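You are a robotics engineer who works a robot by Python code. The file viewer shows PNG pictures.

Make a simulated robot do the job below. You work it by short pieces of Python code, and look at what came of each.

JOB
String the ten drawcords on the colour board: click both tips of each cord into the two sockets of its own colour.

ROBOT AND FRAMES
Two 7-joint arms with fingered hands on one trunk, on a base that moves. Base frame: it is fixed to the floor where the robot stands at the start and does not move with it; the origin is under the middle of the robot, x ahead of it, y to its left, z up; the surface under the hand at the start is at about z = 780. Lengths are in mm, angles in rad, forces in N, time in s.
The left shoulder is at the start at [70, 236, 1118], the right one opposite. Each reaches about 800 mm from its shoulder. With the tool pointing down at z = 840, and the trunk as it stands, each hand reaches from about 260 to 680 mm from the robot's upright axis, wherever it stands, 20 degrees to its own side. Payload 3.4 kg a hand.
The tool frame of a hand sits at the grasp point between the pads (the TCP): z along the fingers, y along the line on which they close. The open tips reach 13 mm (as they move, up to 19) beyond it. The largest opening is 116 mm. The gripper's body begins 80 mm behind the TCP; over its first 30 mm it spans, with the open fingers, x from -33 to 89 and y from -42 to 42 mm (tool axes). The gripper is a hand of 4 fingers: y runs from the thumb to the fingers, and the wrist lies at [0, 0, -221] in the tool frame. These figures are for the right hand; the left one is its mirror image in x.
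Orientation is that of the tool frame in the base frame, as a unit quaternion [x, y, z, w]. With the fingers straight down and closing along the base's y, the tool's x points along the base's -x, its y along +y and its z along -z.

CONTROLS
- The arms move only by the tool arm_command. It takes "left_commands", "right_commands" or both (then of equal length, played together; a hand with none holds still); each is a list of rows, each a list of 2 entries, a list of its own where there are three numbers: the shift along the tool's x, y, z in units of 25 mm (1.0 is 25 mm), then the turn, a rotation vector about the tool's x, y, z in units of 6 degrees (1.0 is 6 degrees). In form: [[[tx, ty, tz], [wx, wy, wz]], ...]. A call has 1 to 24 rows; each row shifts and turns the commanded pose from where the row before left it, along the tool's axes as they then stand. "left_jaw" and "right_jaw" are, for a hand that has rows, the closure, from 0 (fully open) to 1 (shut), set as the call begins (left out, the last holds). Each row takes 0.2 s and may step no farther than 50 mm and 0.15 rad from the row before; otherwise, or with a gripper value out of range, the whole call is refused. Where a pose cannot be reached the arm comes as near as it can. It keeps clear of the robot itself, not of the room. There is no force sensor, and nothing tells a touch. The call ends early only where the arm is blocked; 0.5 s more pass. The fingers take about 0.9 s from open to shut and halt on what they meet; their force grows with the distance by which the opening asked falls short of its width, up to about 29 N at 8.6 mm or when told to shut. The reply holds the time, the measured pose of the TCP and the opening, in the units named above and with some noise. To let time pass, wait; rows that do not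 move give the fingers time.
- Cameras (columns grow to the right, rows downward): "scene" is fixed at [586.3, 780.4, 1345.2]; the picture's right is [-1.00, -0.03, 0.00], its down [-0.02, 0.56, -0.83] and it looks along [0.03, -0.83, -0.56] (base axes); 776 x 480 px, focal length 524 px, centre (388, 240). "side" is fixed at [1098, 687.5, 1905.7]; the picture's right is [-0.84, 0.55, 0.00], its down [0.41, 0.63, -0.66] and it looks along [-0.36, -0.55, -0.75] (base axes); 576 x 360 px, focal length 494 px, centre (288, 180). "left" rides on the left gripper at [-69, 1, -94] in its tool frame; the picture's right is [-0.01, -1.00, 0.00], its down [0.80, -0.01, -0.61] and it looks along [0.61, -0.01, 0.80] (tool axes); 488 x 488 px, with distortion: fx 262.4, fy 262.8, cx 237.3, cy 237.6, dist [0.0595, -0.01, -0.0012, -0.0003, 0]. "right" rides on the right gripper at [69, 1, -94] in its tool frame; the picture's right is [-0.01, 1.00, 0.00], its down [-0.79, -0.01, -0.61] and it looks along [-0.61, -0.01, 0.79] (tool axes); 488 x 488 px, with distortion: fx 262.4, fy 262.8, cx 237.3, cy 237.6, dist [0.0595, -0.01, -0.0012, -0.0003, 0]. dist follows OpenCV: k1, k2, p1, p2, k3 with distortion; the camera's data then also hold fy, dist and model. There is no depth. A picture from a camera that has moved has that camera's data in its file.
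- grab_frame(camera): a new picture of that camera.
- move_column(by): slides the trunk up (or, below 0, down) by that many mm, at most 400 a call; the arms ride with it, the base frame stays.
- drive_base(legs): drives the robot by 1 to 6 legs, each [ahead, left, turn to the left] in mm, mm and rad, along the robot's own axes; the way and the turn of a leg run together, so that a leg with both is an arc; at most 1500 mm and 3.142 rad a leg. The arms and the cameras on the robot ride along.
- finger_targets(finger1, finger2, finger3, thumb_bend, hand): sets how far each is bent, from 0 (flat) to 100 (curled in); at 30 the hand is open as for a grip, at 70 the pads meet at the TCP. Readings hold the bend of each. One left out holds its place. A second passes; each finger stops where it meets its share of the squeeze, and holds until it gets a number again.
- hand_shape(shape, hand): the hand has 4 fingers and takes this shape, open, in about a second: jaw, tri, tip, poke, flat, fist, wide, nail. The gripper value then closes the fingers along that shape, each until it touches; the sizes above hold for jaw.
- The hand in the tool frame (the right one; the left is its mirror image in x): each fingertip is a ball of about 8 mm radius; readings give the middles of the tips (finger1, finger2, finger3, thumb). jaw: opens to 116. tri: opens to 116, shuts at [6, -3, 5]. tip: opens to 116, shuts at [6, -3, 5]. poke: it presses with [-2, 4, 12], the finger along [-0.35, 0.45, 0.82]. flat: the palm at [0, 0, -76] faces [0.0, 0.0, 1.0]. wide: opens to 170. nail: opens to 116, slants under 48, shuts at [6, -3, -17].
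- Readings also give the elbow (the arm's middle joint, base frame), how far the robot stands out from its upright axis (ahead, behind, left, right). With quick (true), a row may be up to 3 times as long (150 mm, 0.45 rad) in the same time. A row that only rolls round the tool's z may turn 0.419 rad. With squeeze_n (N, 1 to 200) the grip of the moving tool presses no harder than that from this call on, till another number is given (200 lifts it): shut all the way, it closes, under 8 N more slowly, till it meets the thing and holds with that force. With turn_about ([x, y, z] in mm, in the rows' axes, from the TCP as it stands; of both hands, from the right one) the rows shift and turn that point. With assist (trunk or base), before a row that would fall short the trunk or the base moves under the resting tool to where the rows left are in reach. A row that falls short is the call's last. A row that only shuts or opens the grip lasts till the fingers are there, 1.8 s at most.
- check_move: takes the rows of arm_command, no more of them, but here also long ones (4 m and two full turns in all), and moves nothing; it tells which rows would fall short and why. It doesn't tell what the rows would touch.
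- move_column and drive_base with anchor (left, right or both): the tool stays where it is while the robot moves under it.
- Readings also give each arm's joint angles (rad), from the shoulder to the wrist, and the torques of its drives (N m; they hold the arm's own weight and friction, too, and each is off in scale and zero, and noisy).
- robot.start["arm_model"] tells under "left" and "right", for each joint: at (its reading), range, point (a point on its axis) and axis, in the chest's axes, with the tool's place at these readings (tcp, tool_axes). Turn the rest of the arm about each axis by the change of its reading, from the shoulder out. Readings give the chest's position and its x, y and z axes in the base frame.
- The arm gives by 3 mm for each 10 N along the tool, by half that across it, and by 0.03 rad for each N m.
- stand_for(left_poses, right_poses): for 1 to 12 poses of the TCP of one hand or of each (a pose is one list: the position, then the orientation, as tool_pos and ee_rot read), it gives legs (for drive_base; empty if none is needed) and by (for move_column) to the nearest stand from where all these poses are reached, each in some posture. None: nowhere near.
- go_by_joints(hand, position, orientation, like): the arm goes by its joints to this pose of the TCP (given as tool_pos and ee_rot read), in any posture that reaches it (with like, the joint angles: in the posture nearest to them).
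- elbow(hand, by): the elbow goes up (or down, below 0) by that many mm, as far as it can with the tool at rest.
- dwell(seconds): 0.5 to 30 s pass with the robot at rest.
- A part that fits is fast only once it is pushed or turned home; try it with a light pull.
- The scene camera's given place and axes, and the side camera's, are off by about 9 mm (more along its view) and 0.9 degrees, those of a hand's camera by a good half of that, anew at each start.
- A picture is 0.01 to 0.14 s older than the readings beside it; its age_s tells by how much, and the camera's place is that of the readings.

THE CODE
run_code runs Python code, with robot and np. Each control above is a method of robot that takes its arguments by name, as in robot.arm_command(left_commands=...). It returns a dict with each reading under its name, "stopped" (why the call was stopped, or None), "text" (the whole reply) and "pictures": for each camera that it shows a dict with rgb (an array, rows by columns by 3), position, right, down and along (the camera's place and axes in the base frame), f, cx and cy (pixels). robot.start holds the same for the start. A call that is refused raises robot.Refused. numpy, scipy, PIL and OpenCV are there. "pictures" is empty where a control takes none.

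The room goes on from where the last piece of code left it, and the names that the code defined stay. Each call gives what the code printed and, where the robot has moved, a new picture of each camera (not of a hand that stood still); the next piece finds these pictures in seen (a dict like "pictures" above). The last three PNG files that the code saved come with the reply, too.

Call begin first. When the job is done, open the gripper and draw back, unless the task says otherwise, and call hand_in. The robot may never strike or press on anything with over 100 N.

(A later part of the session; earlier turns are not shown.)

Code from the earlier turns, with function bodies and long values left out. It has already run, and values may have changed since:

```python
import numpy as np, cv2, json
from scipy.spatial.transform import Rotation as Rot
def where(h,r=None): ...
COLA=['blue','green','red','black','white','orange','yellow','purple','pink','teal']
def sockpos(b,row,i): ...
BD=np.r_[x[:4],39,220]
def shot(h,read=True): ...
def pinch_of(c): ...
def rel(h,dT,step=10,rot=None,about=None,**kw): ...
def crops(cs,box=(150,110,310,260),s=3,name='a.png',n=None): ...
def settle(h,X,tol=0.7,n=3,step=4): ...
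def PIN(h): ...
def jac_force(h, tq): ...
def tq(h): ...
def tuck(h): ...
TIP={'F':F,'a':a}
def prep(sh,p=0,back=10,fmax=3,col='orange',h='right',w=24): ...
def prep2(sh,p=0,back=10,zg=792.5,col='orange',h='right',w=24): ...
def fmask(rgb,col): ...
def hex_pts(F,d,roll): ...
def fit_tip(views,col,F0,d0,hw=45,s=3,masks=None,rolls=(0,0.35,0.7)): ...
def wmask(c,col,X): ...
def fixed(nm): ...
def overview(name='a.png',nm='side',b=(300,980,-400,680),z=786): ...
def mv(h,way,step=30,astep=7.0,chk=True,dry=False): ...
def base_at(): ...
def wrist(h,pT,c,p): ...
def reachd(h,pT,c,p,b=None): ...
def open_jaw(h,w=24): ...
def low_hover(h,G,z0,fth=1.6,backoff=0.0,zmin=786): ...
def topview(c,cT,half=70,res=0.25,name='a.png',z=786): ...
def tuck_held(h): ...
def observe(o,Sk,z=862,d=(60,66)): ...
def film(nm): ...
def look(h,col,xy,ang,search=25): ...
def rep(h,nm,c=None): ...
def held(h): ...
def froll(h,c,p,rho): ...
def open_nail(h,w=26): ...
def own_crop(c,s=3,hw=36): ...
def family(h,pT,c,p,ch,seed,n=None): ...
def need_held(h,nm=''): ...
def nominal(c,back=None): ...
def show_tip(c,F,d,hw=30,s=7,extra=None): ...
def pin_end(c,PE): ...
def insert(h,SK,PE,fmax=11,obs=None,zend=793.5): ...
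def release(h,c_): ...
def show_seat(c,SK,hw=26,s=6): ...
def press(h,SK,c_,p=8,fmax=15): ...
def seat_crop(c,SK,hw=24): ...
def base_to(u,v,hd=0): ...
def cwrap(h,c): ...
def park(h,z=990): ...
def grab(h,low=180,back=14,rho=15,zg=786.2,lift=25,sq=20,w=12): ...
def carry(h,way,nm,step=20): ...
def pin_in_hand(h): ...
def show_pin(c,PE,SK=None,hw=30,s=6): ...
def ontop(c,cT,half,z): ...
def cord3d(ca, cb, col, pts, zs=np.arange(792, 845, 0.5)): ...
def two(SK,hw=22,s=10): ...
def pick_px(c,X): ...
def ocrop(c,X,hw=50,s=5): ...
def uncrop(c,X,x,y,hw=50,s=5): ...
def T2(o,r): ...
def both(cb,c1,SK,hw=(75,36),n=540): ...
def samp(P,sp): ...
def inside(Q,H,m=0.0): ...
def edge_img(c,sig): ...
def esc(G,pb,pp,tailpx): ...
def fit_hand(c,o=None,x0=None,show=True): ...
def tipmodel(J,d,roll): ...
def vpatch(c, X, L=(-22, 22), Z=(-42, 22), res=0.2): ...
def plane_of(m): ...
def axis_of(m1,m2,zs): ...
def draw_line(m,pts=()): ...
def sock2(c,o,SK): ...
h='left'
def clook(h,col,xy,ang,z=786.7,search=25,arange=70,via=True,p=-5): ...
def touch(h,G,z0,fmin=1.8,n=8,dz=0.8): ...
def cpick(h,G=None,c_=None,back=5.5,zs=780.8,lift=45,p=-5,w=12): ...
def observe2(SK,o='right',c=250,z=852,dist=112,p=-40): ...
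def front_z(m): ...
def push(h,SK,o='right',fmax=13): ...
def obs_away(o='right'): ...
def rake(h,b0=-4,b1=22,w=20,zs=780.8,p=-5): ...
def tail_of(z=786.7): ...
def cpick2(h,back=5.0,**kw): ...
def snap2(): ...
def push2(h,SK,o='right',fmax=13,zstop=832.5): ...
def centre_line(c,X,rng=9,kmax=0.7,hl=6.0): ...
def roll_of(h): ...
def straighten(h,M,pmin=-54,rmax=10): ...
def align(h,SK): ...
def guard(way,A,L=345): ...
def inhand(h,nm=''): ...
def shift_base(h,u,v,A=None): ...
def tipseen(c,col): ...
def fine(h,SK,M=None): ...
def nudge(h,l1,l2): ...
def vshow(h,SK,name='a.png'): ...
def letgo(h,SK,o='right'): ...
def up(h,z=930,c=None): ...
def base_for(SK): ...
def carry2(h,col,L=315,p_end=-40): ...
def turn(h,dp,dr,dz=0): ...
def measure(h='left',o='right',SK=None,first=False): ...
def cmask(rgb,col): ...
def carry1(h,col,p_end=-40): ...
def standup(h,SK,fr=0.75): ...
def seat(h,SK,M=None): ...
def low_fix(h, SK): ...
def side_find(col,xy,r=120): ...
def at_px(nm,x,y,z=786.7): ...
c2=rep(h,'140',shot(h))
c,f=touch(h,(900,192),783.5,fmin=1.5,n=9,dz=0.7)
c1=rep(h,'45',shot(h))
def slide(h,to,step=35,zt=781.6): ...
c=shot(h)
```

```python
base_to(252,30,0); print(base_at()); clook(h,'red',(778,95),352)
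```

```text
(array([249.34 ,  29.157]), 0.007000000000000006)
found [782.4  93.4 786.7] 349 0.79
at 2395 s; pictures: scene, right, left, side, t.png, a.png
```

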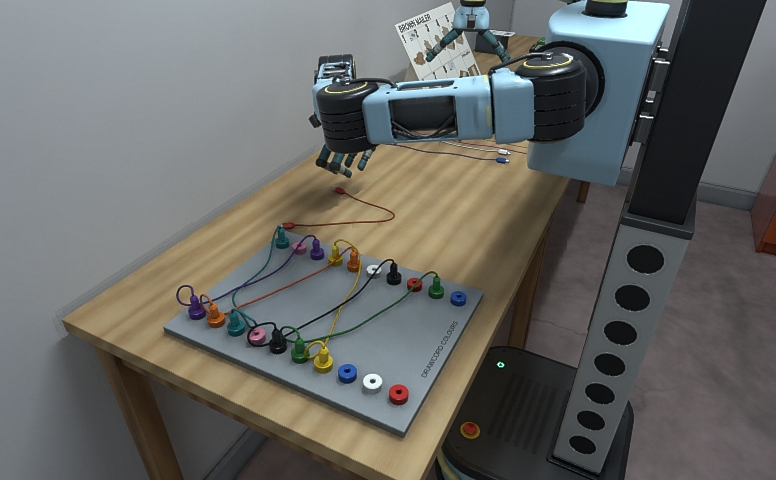

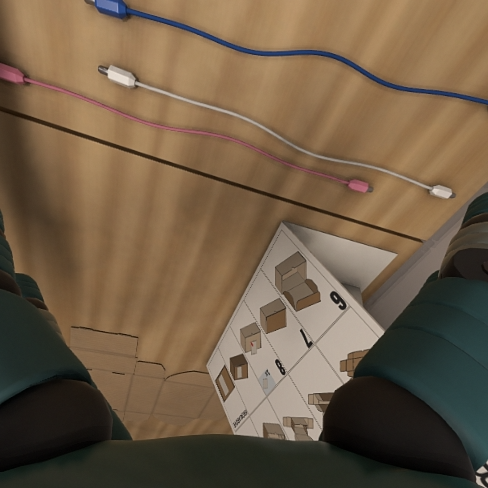

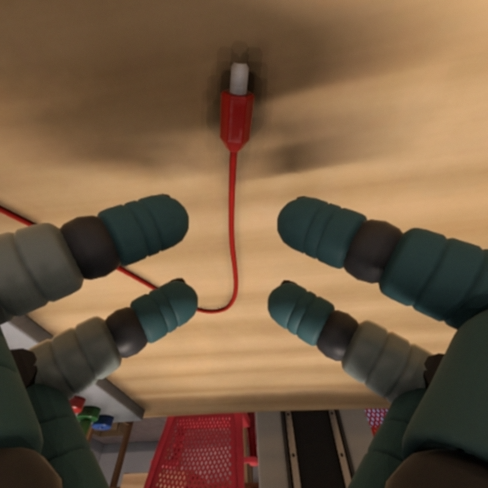

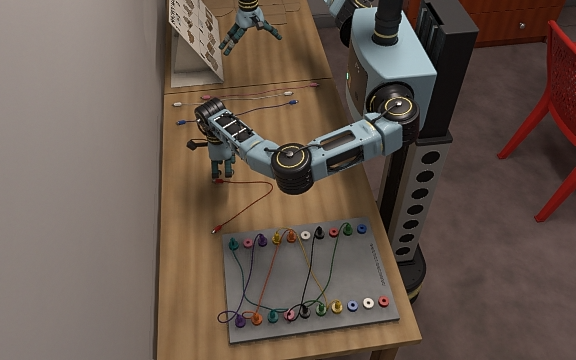

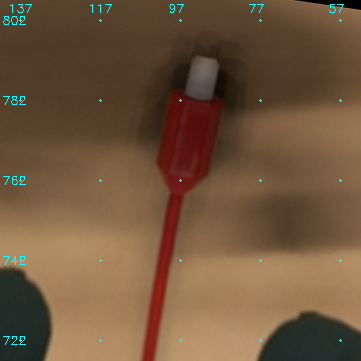

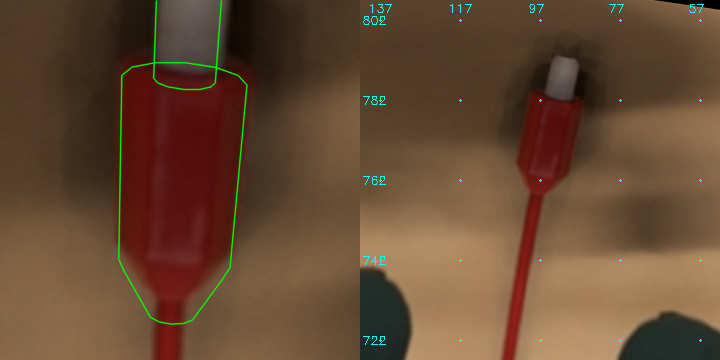

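```python
cpick2(h,back=5.6,lift=40)
mv(h,[((690,20,845),300,-5),((570,-85,845),250,-5)],step=12); inhand(h); print(at_px('side',216,230)); overview('o.png',b=(500,900,-150,400))
tu,tv=base_for(sockpos(BD,0,2)); b,_=base_at(); print(tu,tv)
mv(h,[((640,0,880),220,-5),((480+b[0]-tu,230+b[1]-tv,900),190,-5)],step=18); shift_base(h,tu,tv); print(where(h))
SK=sockpos(BD,0,2); mv(h,[((SK[0],270,895),160,-20),((SK[0],SK[1],890),135,-38)],step=15); inhand(h); observe2(SK); M=align(h,SK); low_fix(h,SK)
```

```text
tail at 22.5 cord w 2.5 lat 0.3
   at [755.4 100.2 782.4] [[-19.1, 13.9, -17.4], [-19.1, -13.9, -18.8]] [ 0.1 -0.1 -0.2]
   shut [756.   98.9 782.4] [[-18.3, 6.8, -16.4], [-19.3, -4.2, -15.4]] [-0.2  0.1  0.7]
   up [754.4  99.  822.1] [[-18.3, 6.8, -16.4], [-19.3, -4.2, -15.4]] [-0.   0.  -0.3]
  seen 0.94
  in hand  0.69 [ 6.8 -4.2]
[788.184 277.433]
0.4675220922355834 150
(array([481.2, 232.4, 900.8]), np.float64(190.0), np.float64(-5.2))
  in hand  0.96 [ 6.4 -4. ]
  lean [ 0.9 -4.2] Jt [-22.6   1.   -5.2] s 0.63 0.71 w 6.4 6.0 Ez 849.8
  lean [0. 0.] Jt [-22.3   1.5  -7.1] s 0.64 0.70 w 6.0 5.8 Ez 830.3
  lean [ 1.3 -1.3] Jt [-22.3   1.3  -7.1] s 0.69 0.70 w 6.0 6.0 Ez 813.4 off [-1.2  0.3  7.8] sockdev [[0.4, 1.4], [2.1, 0.5]]
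    true Ez 814.3 (corr 0.9)
  lean [ 2.7 -2.7] Jt [-22.6   1.3  -7.2] s 0.69 0.72 w 6.0 5.8 Ez 813.3 off [ 1.  -0.5  7.7] sockdev [[0.0, 1.7], [2.0, 0.5]]
    true Ez 814.8 (corr 1.5)
  lean [ 2.7 -2.7] Jt [-22.6   1.3  -7.2] s 0.69 0.72 w 6.0 5.8 Ez 813.3 off [ 1.  -0.4  7.7] sockdev [[-0.1, 1.7], [1.9, 0.5]]
    true Ez 814.8 (corr 1.5)
  lean [ 2.4 -0. ] Jt [-22.5   1.7  -7.2] s 0.69 0.69 w 6.0 6.0 Ez 812.3 off [-0.6  0.8  6.8] sockdev [[0.9, 2.1], [1.9, 0.4]]
    true Ez 814.1 (corr 1.8)
  pose (array([472.4, 336.4, 851.2]), np.float64(135.2), np.float64(-34.3)) roll 2.4
  lean [0. 0.] Jt [-21.4   1.7  -6.7] s 0.69 0.71 w 6.0 6.0 Ez 814.2 off [-2.4  0.5  8.6] sockdev [[-0.1, 1.0], [2.6, 2.0]]
    true Ez 814.6 (corr 0.4)
  lean [0. 0.] Jt [-21.7   1.5  -6.8] s 0.69 0.75 w 6.0 5.8 Ez 814.3 off [0.5 0.5 8.7] sockdev [[-0.1, 0.1], [2.6, 2.0]]
    true Ez 814.5 (corr 0.3)
  pose (array([473.4, 334.5, 852.6]), np.float64(134.9), np.float64(-28.1)) roll 2.1
at 2444 s; pictures: scene, right, left, side, o.png, a.png, c.png
```

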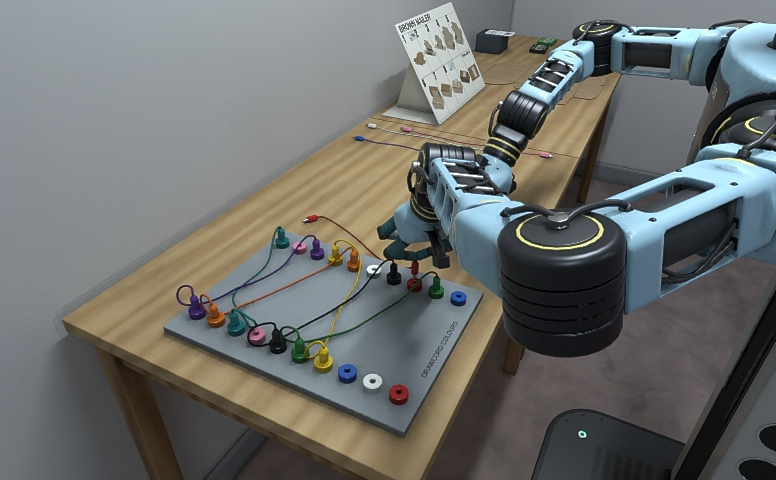

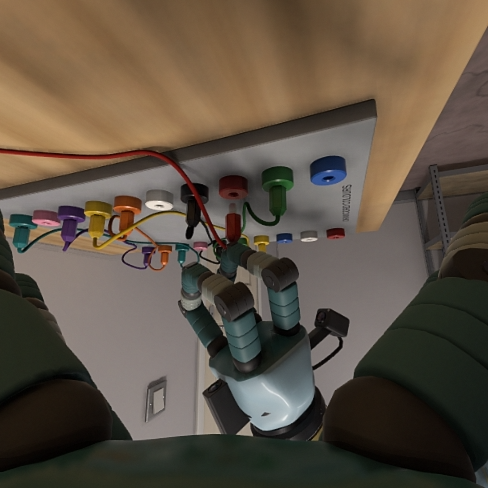

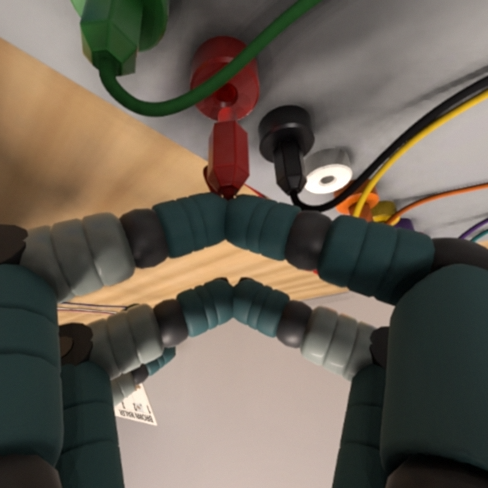

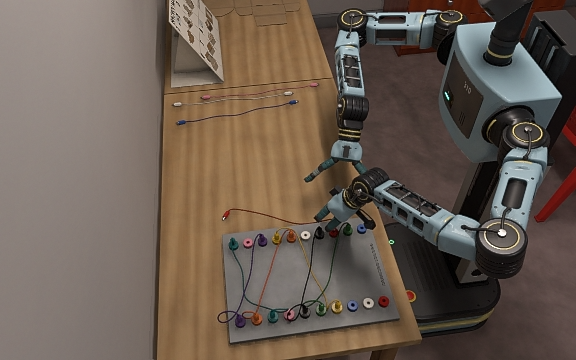

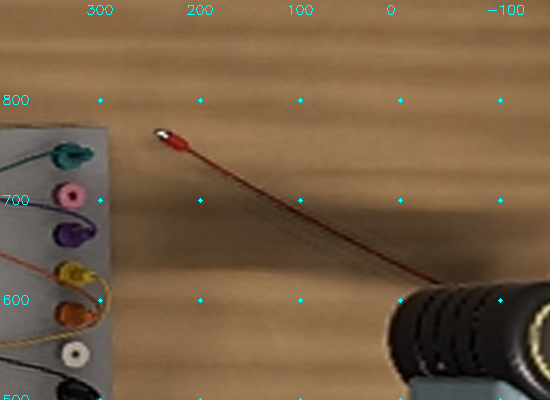

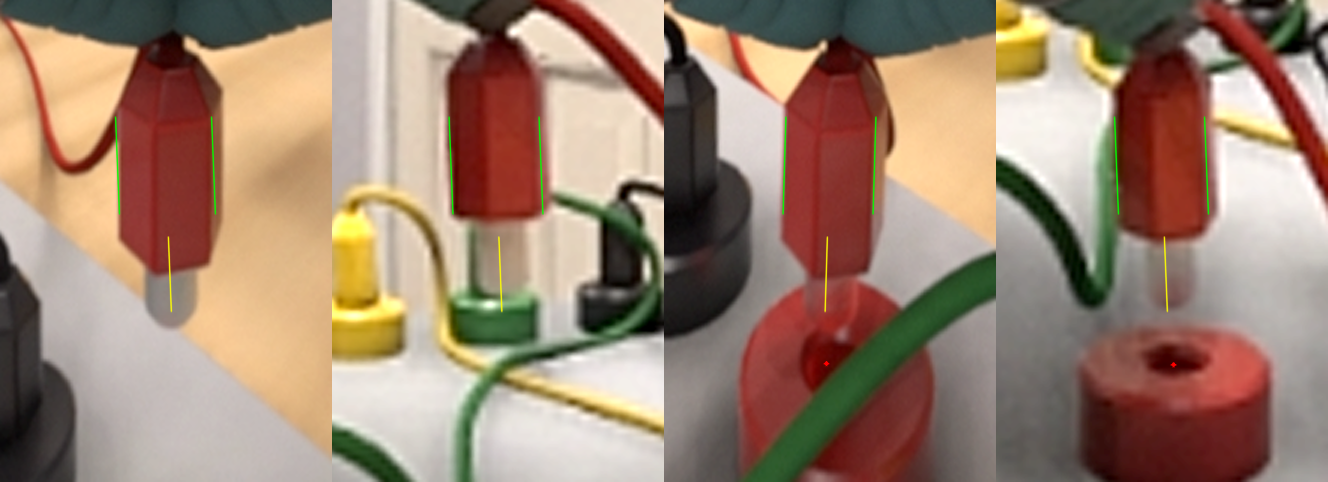

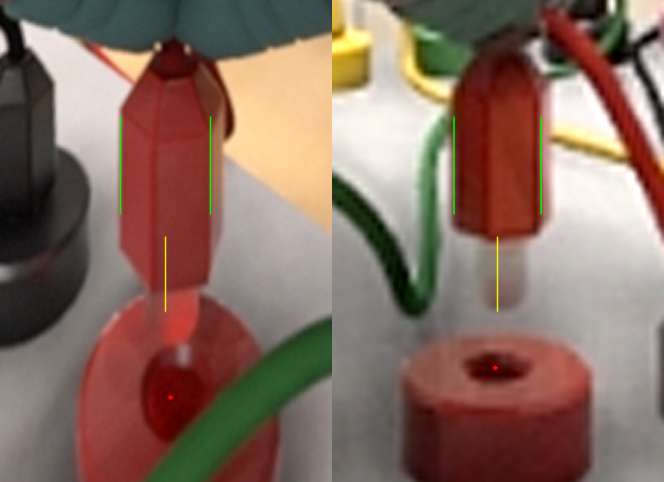

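```python
nudge(h,0.7,-0.6); print(seat(h,SK)); obs_away(); up(h,950,150)
base_to(252,150,0); print(base_at(),where(h)); clook(h,'red',(758,225),58)
```

```text
nudge [-0.7 -0.2]
  enter [(807.0, -0.4), (805.1, 0.4), (804.4, 1.7), (803.1, 1.5), (802.2, 3.3), (801.1, 4.5)]
  push [(838.8, 5.8), (837.0, 7.6), (836.2, 9.0), (835.1, 6.2), (833.7, 6.7), (832.5, 8.4), (832.3, 11.0), (833.1, 13.9)] lat [ 0.5 -0.4]
Traceback (most recent call last):
  File "code184", line 1, in <module>
    nudge(h,0.7,-0.6); print(seat(h,SK)); obs_away(); up(h,950,150)
                             ~~~~^^^^^^
  File "code171", line 10, in seat
    push2(h,SK); return letgo(h,SK)
    ~~~~~^^^^^^
  File "code148", line 11, in push2
    if not ok: rel(h,[0,0,max(f[2]-1,0)/2.3],step=3); sheet(TIP['pim'],2,'b.png'); raise RuntimeError('push not as expected')
                                                                                   ^^^^^^^^^^^^^^^^^^^^^^^^^^^^^^^^^^^^^^^^^^
RuntimeError: push not as expected
at 2461 s; pictures: scene, left, side, b.png
```

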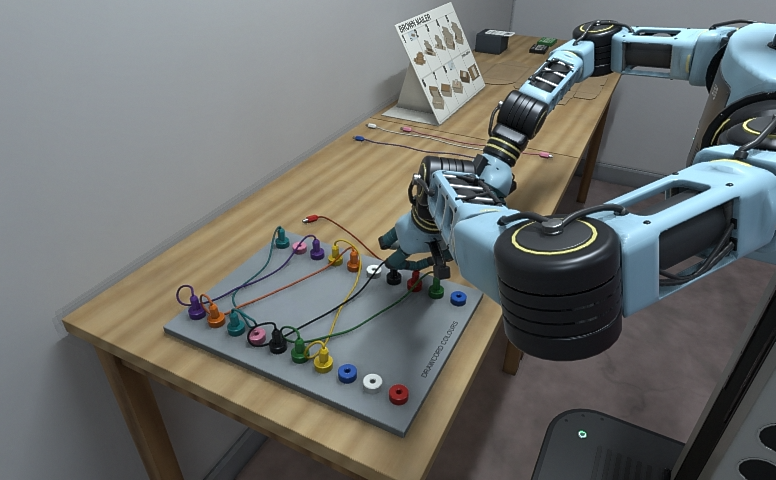

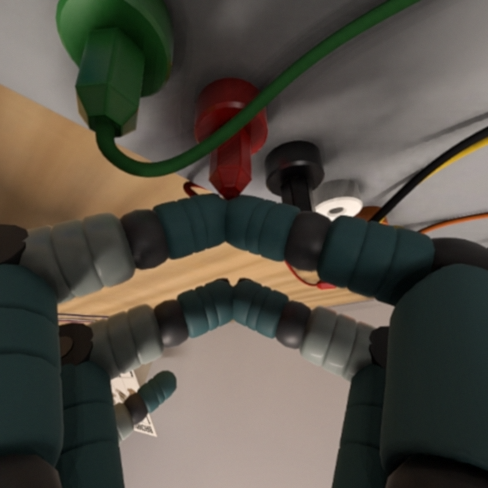

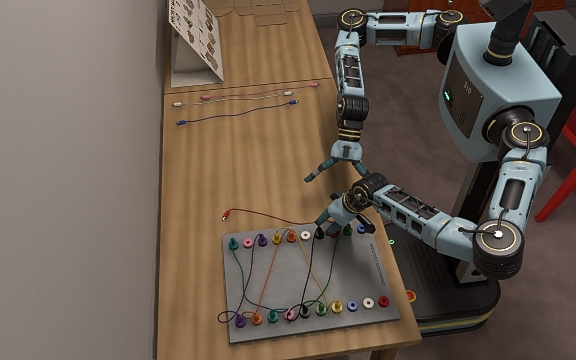

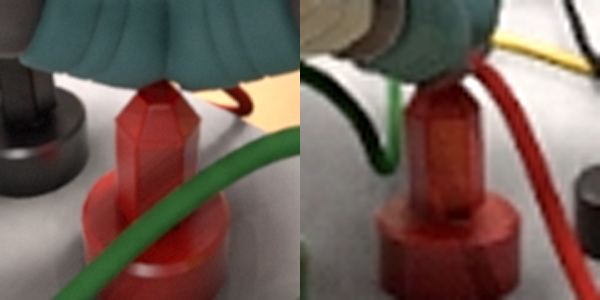

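```python
push2.__defaults__=('right',13,834.0)
TIP['f']=0; print(letgo(h,SK)); obs_away(); up(h,950,150)
base_to(252,150,0); print(base_at(),where(h)); clook(h,'red',(758,225),58)
```

```text
pull [(833.0, 3.6), (833.1, 2.9), (833.3, 0.2), (834.1, 0.1), (834.9, -1.7), (835.2, -2.6)]
True
(array([247.888, 155.392]), 0.007000000000000006) (array([739.9, 340.7, 949.9]), np.float64(150.3), np.float64(-5.0))
found [763.5 234.2 786.7] 59 0.74
at 2489 s; pictures: scene, right, left, side, b.png, t.png, a.png
```

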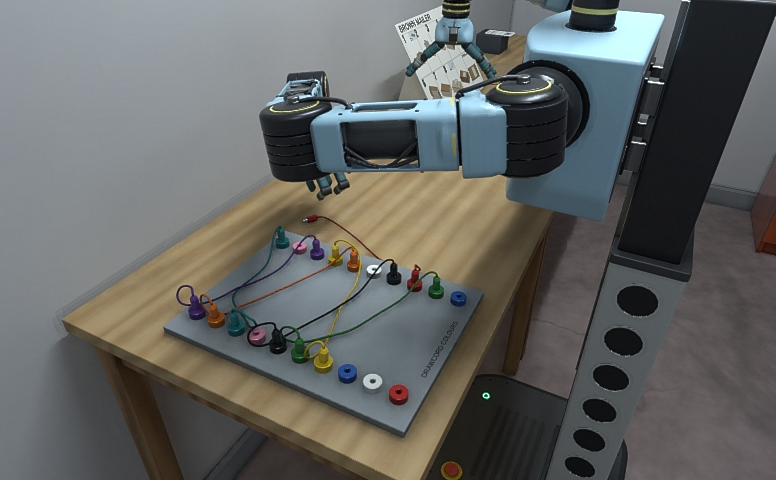

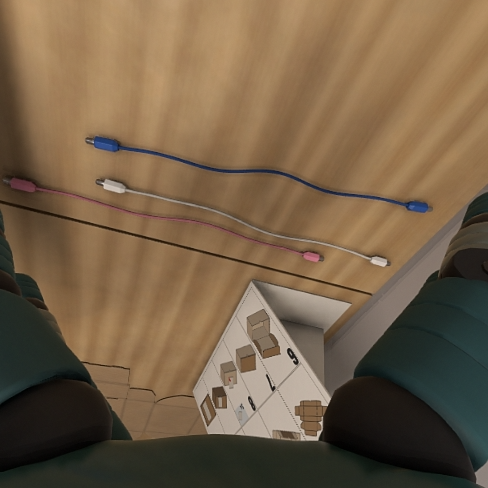

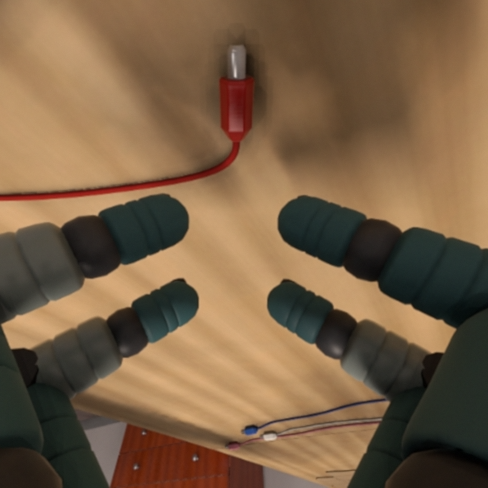

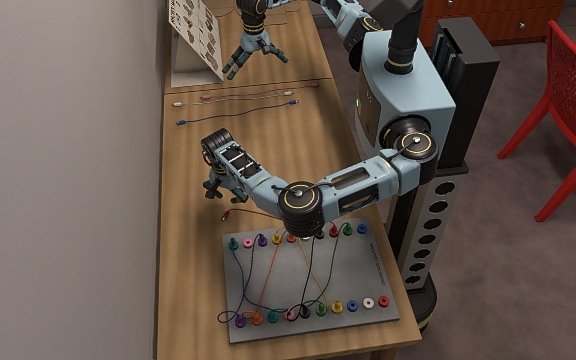

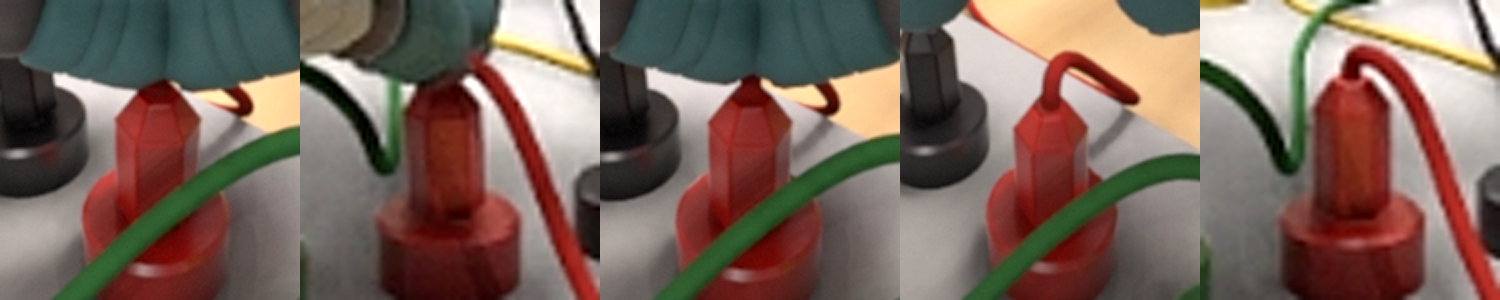

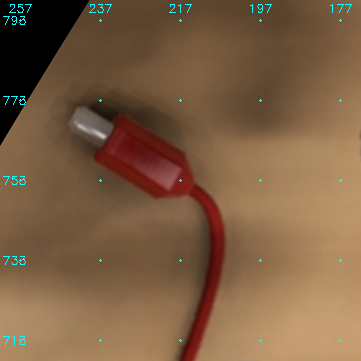

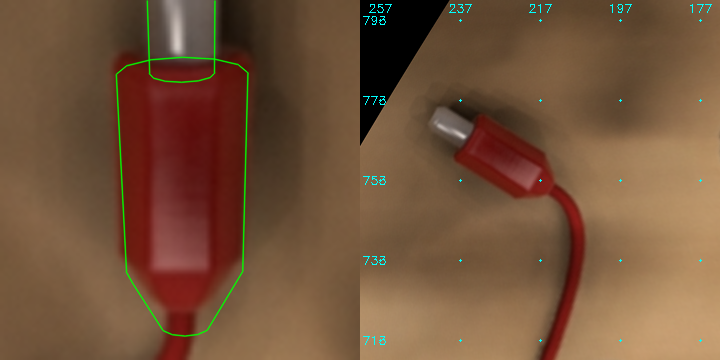

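```python
cc=cpick(h,G=(747.9,210.0),c_=50,lift=40)
if tipseen(cc,'red')>0.4: SK=carry2(h,'red'); M=align(h,SK); low_fix(h,SK)
```

```text
at [747.4 210.  782.2] [[-18.9, 13.9, -17.4], [-19.1, -13.7, -17.0]] [-0.1 -0.   0.7]
   shut [747.8 210.1 783. ] [[-18.7, 6.6, -14.6], [-19.5, -3.6, -16.5]] [ 0.1 -0.1  0.3]
   up [748.6 209.2 822.9] [[-19.1, 6.9, -16.3], [-19.5, -3.6, -16.5]] [-0.1 -0.   0.1]
  seen 0.91
  in hand  0.87 [ 5.6 -3.6]
  in hand  0.93 [ 5.6 -3.6]
  lean [0. 0.] Jt [-21.4   2.2  -4.7] s 0.76 0.69 w 6.2 5.6 Ez 848.6
  lean [-0.  0.] Jt [-22.4   1.9  -3.8] s 0.74 0.67 w 6.2 5.8 Ez 827.9
  lean [ 1.7 -1.9] Jt [-22.6   2.1  -4. ] s 0.69 0.63 w 6.2 5.6 Ez 812.7 off [ 0.6 -1.   7.2] sockdev [[-1.3, 0.5], [0.9, 0.0]]
    true Ez 817.6 (corr 4.9)
  lean [ 1.8 -1.9] Jt [-22.    1.9  -3.5] s 0.70 0.64 w 6.2 5.6 Ez 812.8 off [0.1 0.5 7.2] sockdev [[-2.0, 0.8], [1.1, 0.1]]
    true Ez 817.8 (corr 5.0)
  pose (array([389.5, 555.5, 855.2]), np.float64(135.0), np.float64(-39.9)) roll 0.2
  lean [-0.  0.] Jt [-21.6   2.   -3.5] s 0.72 0.65 w 6.2 5.6 Ez 814.8 off [-1.1  0.7  9.3] sockdev [[-1.1, 0.7], [0.9, 0.1]]
    true Ez 820.1 (corr 5.3)
  lean [ 1.3 -1.4] Jt [-22.8   2.   -4.2] s 0.70 0.64 w 6.2 6.4 Ez 815.3 off [ 0.1 -0.8  9.8] sockdev [[-1.0, 0.6], [0.9, -0.1]]
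    true Ez 820.3 (corr 4.9)
  pose (array([391.1, 554.1, 856.5]), np.float64(134.8), np.float64(-28.0)) roll 0.0
at 2532 s; pictures: scene, right, left, side, p.png, a.png, c.png
```

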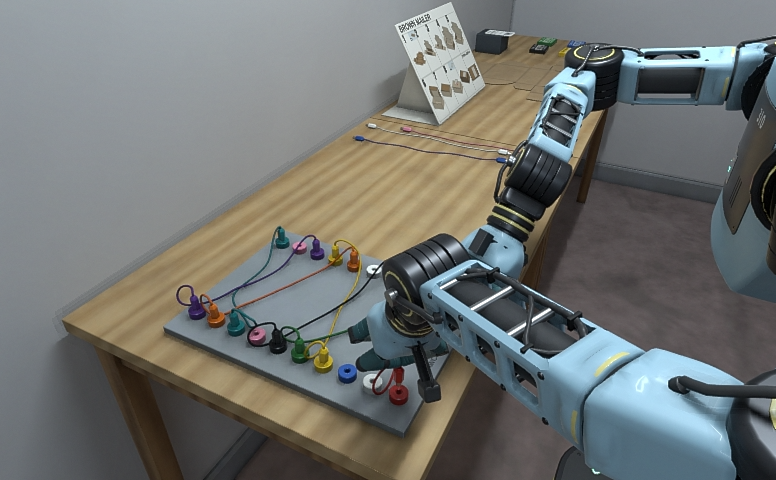

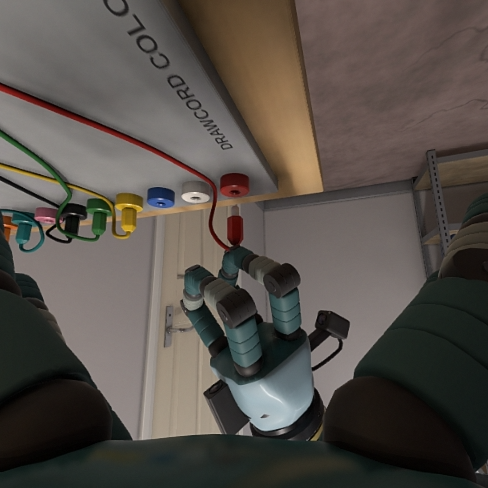

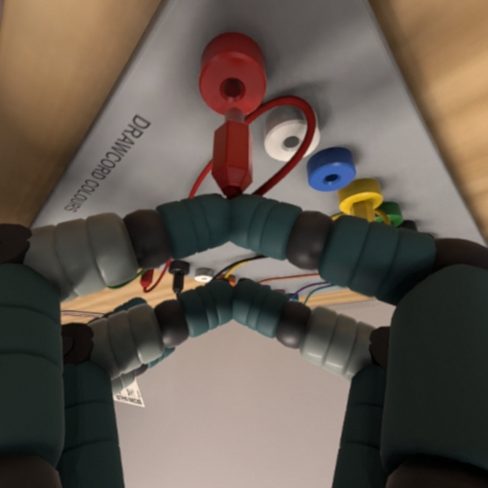

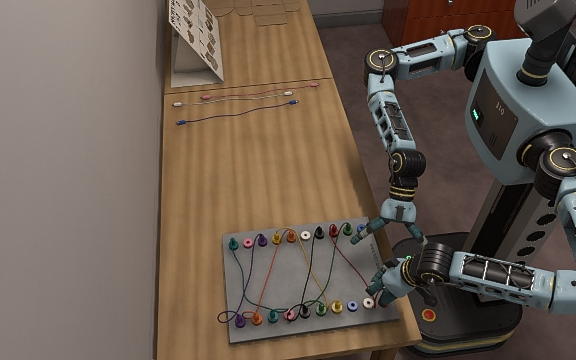

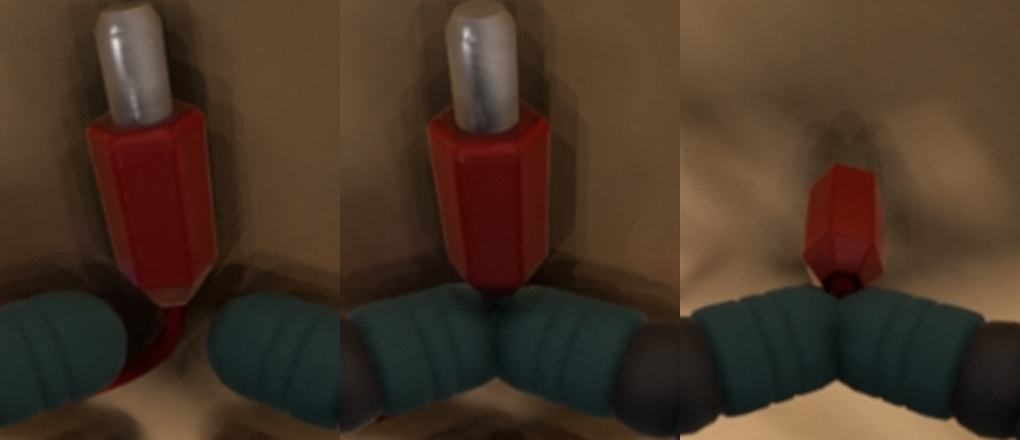

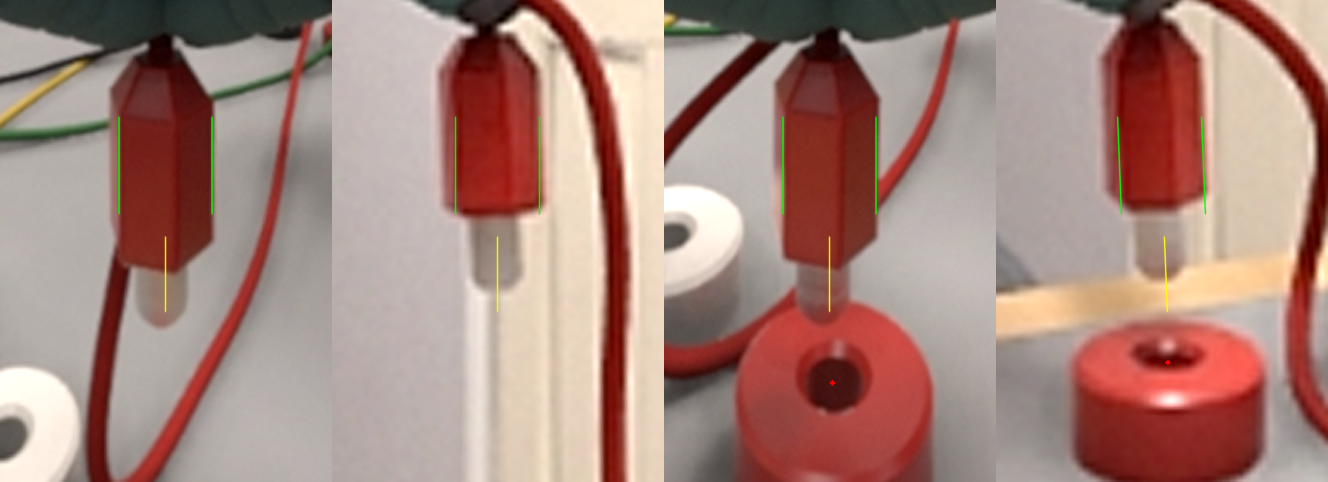

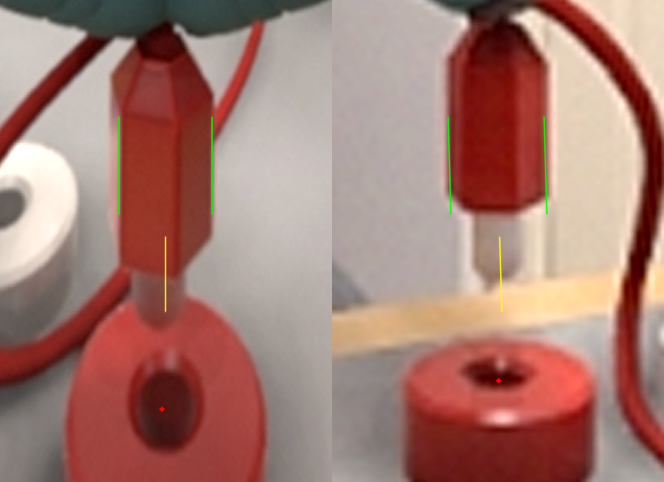

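```python
nudge(h,0.8,-0.1); print(seat(h,SK)); obs_away(); up(h,950,170)
print('chair seat',at_px('side',540,150,450),'chair foot',at_px('side',500,158,0),at_px('side',538,218,0),'cabinet foot',at_px('side',470,42,0),at_px('side',540,30,0),at_px('side',410,52,0))
overview('a.png')
```

```text
nudge [-0.4 -0.8]
  enter [(805.5, -0.9), (804.6, 0.3), (803.7, 1.9), (803.5, 1.6), (801.6, 2.8), (801.1, 3.5), (800.8, 5.3)]
  push [(836.1, 7.0), (834.3, 6.8), (832.5, 5.4), (832.3, 6.9), (831.8, 11.3), (831.7, 12.5), (831.0, 16.7)] lat [ 0.8 -1.2]
  pull [(831.6, 5.1), (831.9, 2.7), (831.9, 2.9), (831.9, 2.8), (834.4, -0.1), (834.4, -1.5), (834.8, -2.9)]
True
chair seat [-522.066 -198.21 ] chair foot [-658.551 -570.964] [-675.273 -166.2  ] cabinet foot [ -904.254 -1639.453] [-1441.069 -1714.823] [ -467.699 -1581.197]
at 2571 s; pictures: scene, right, left, side, b.png, a.png
```

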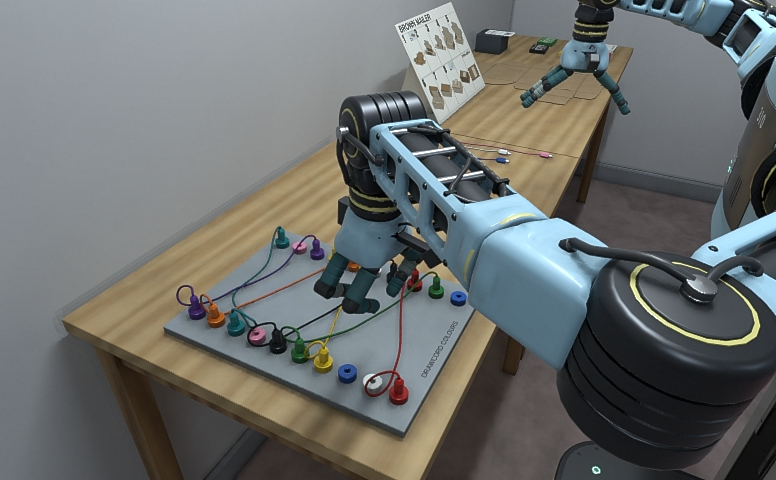

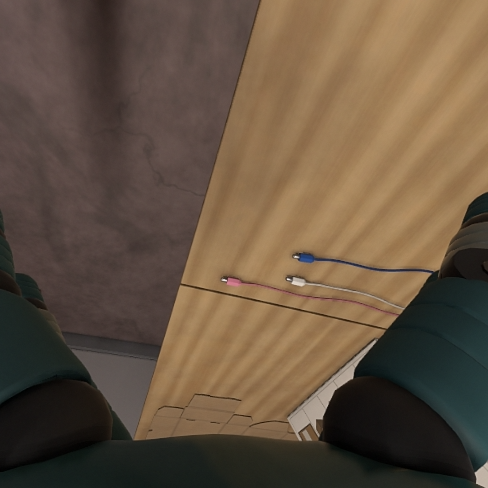

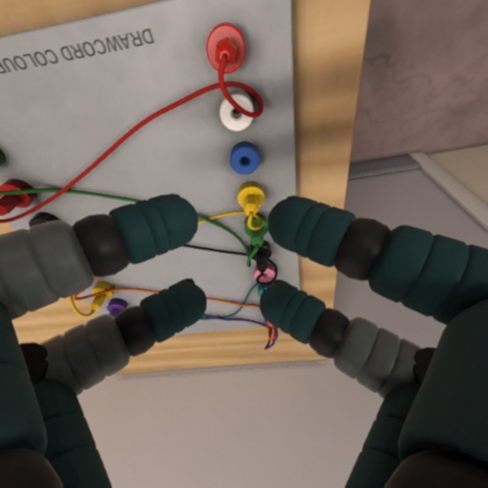

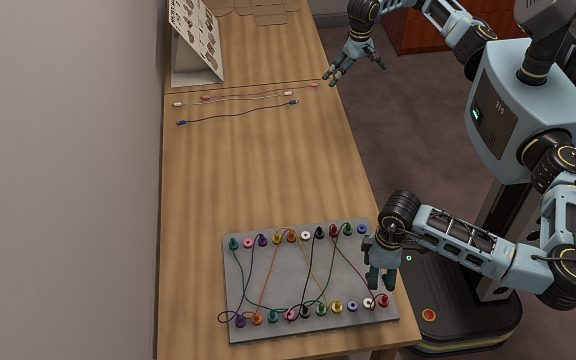

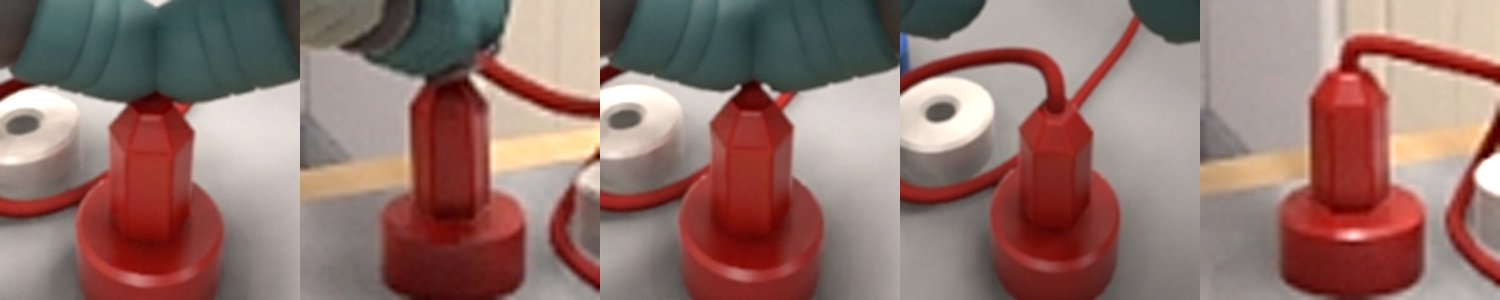

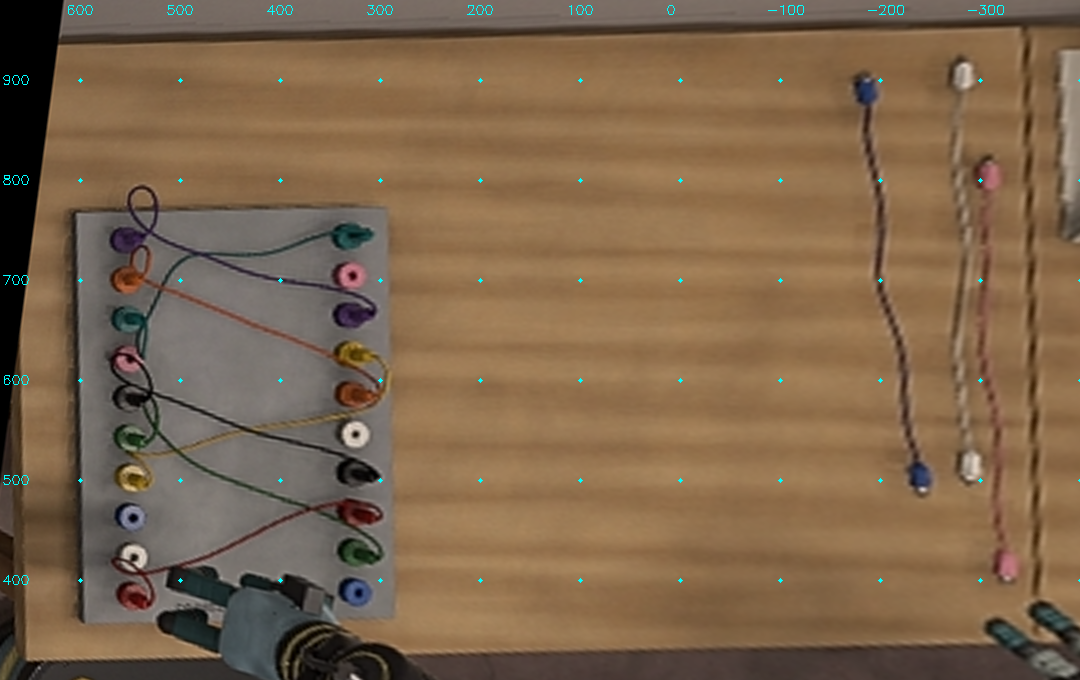

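```python
def park_far(o='right'):
    b,hd=base_at(); X=np.r_[b,0]+Rot.from_euler('z',hd).apply([290,-450,990]); mv(o,[(X,110+np.degrees(hd),0)])
def to_right(h,hd=-32):
    park_far(); b,_=base_at(); mv(h,[((b[0]+380,b[1]+150,960),190,-5)]); base_to(232,30,hd); print(base_at(),where(h))
to_right(h); clook(h,'blue',(503,-240),190)
```

```text
(array([221.462,  34.681]), -0.5549999999999999) (array([622.6, -44.2, 958.4]), np.float64(157.8), np.float64(-5.1))
found [ 495.3 -240.4  786.7] 188 0.8
at 2584 s; pictures: scene, right, left, side, t.png, a.png
```

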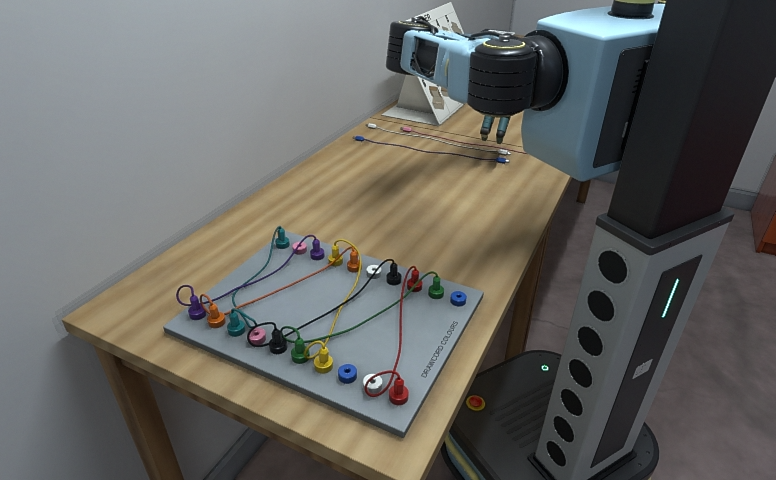

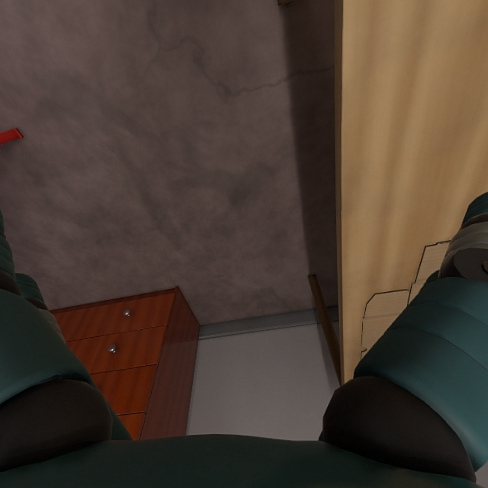

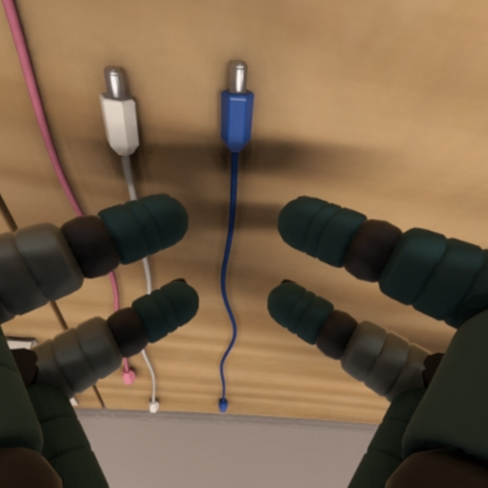

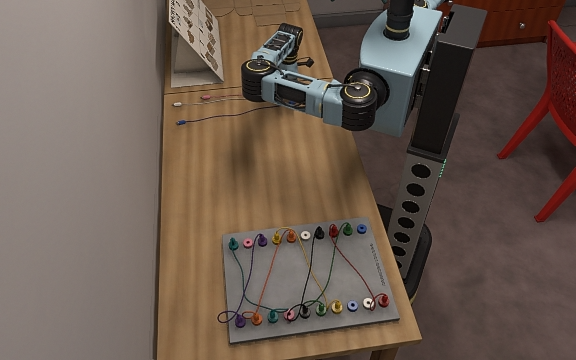

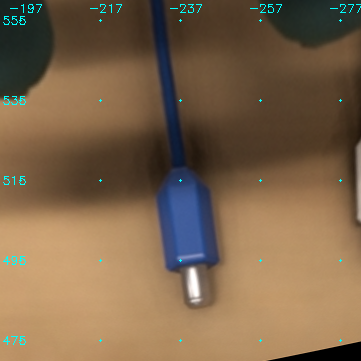

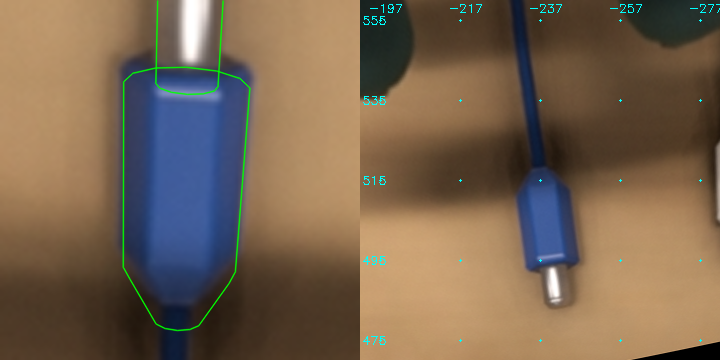

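```python
def carry_from_right(h,col):
    SK=sockpos(BD,0,COLA.index(col)); x,c,p=where(h)
    mv(h,[(x+[15,35,35],c,-5),((600,-60,890),140,-5)],step=15); inhand(h)
    b,_=base_at(); base_to(min(b[0],255),max(b[1],21),0); park('right'); inhand(h); b,_=base_at(); tu,tv=base_for(SK)
    mv(h,[((max(SK[0],430)+b[0]-tu,215+b[1]-tv,895),150,-10)],step=15); shift_base(h,tu,tv); print(where(h))
    mv(h,[((SK[0],275,895),140,-25),((SK[0],SK[1],890),135,-38)],step=15); inhand(h); observe2(SK); return SK
cpick2(h,back=5.6,lift=40); SK=carry_from_right(h,'blue'); M=align(h,SK); low_fix(h,SK)
```

```text
tail at 22.5 cord w 2.1 lat 0.2
   at [ 522.8 -236.7  782.3] [[-19.5, 14.2, -17.6], [-18.6, -13.7, -17.0]] [ 0.2 -0.  -0.2]
   shut [ 522.8 -236.7  782.5] [[-19.5, 7.3, -16.7], [-19.8, -4.9, -17.5]] [0.2 0.  0.4]
   up [ 524.4 -235.5  823. ] [[-19.5, 7.3, -16.7], [-19.8, -4.9, -17.5]] [ 0.2  0.  -0.2]
  seen 0.88
  in hand  0.85 [ 7.3 -4.3]
  in hand  0.78 [ 7.5 -4.3]
(array([434.1, 217.5, 897.8]), np.float64(149.8), np.float64(-10.0))
  in hand  0.69 [ 7.5 -4.4]
  lean [-1.9 19.3] Jt [-26.2  -2.  -13.1] s 0.65 0.42 w 6.2 6.0 Ez 854.1
  lean [-4.7 21. ] Jt [-21.1   0.   -9.1] s 0.70 0.57 w 6.0 7.6 Ez 833.0
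  lean [-5.4 21.5] Jt [-21.8  -0.   -9.9] s 0.69 0.64 w 6.0 6.2 Ez 812.5 off [-2.8  2.8  6.9] sockdev [[-2.1, 2.3], [1.4, -1.6]]
    true Ez 815.0 (corr 2.6)
  lean [-6.2 22.2] Jt [-21.9  -0.1  -9.9] s 0.69 0.64 w 6.0 6.2 Ez 813.4 off [0.  1.2 7.9] sockdev [[-1.2, 0.9], [1.4, -1.9]]
    true Ez 815.3 (corr 1.9)
  lean [-5.8 21.9] Jt [-21.7  -0.   -9.7] s 0.69 0.64 w 6.0 6.2 Ez 812.9 off [ 0.1 -0.7  7.3] sockdev [[-2.2, 1.6], [1.3, -1.9]]
    true Ez 814.7 (corr 1.8)
  pose (array([399.4, 317. , 847.2]), np.float64(133.8), np.float64(-53.8)) roll -10.0
at 2629 s; pictures: scene, right, left, side, p.png, a.png
```

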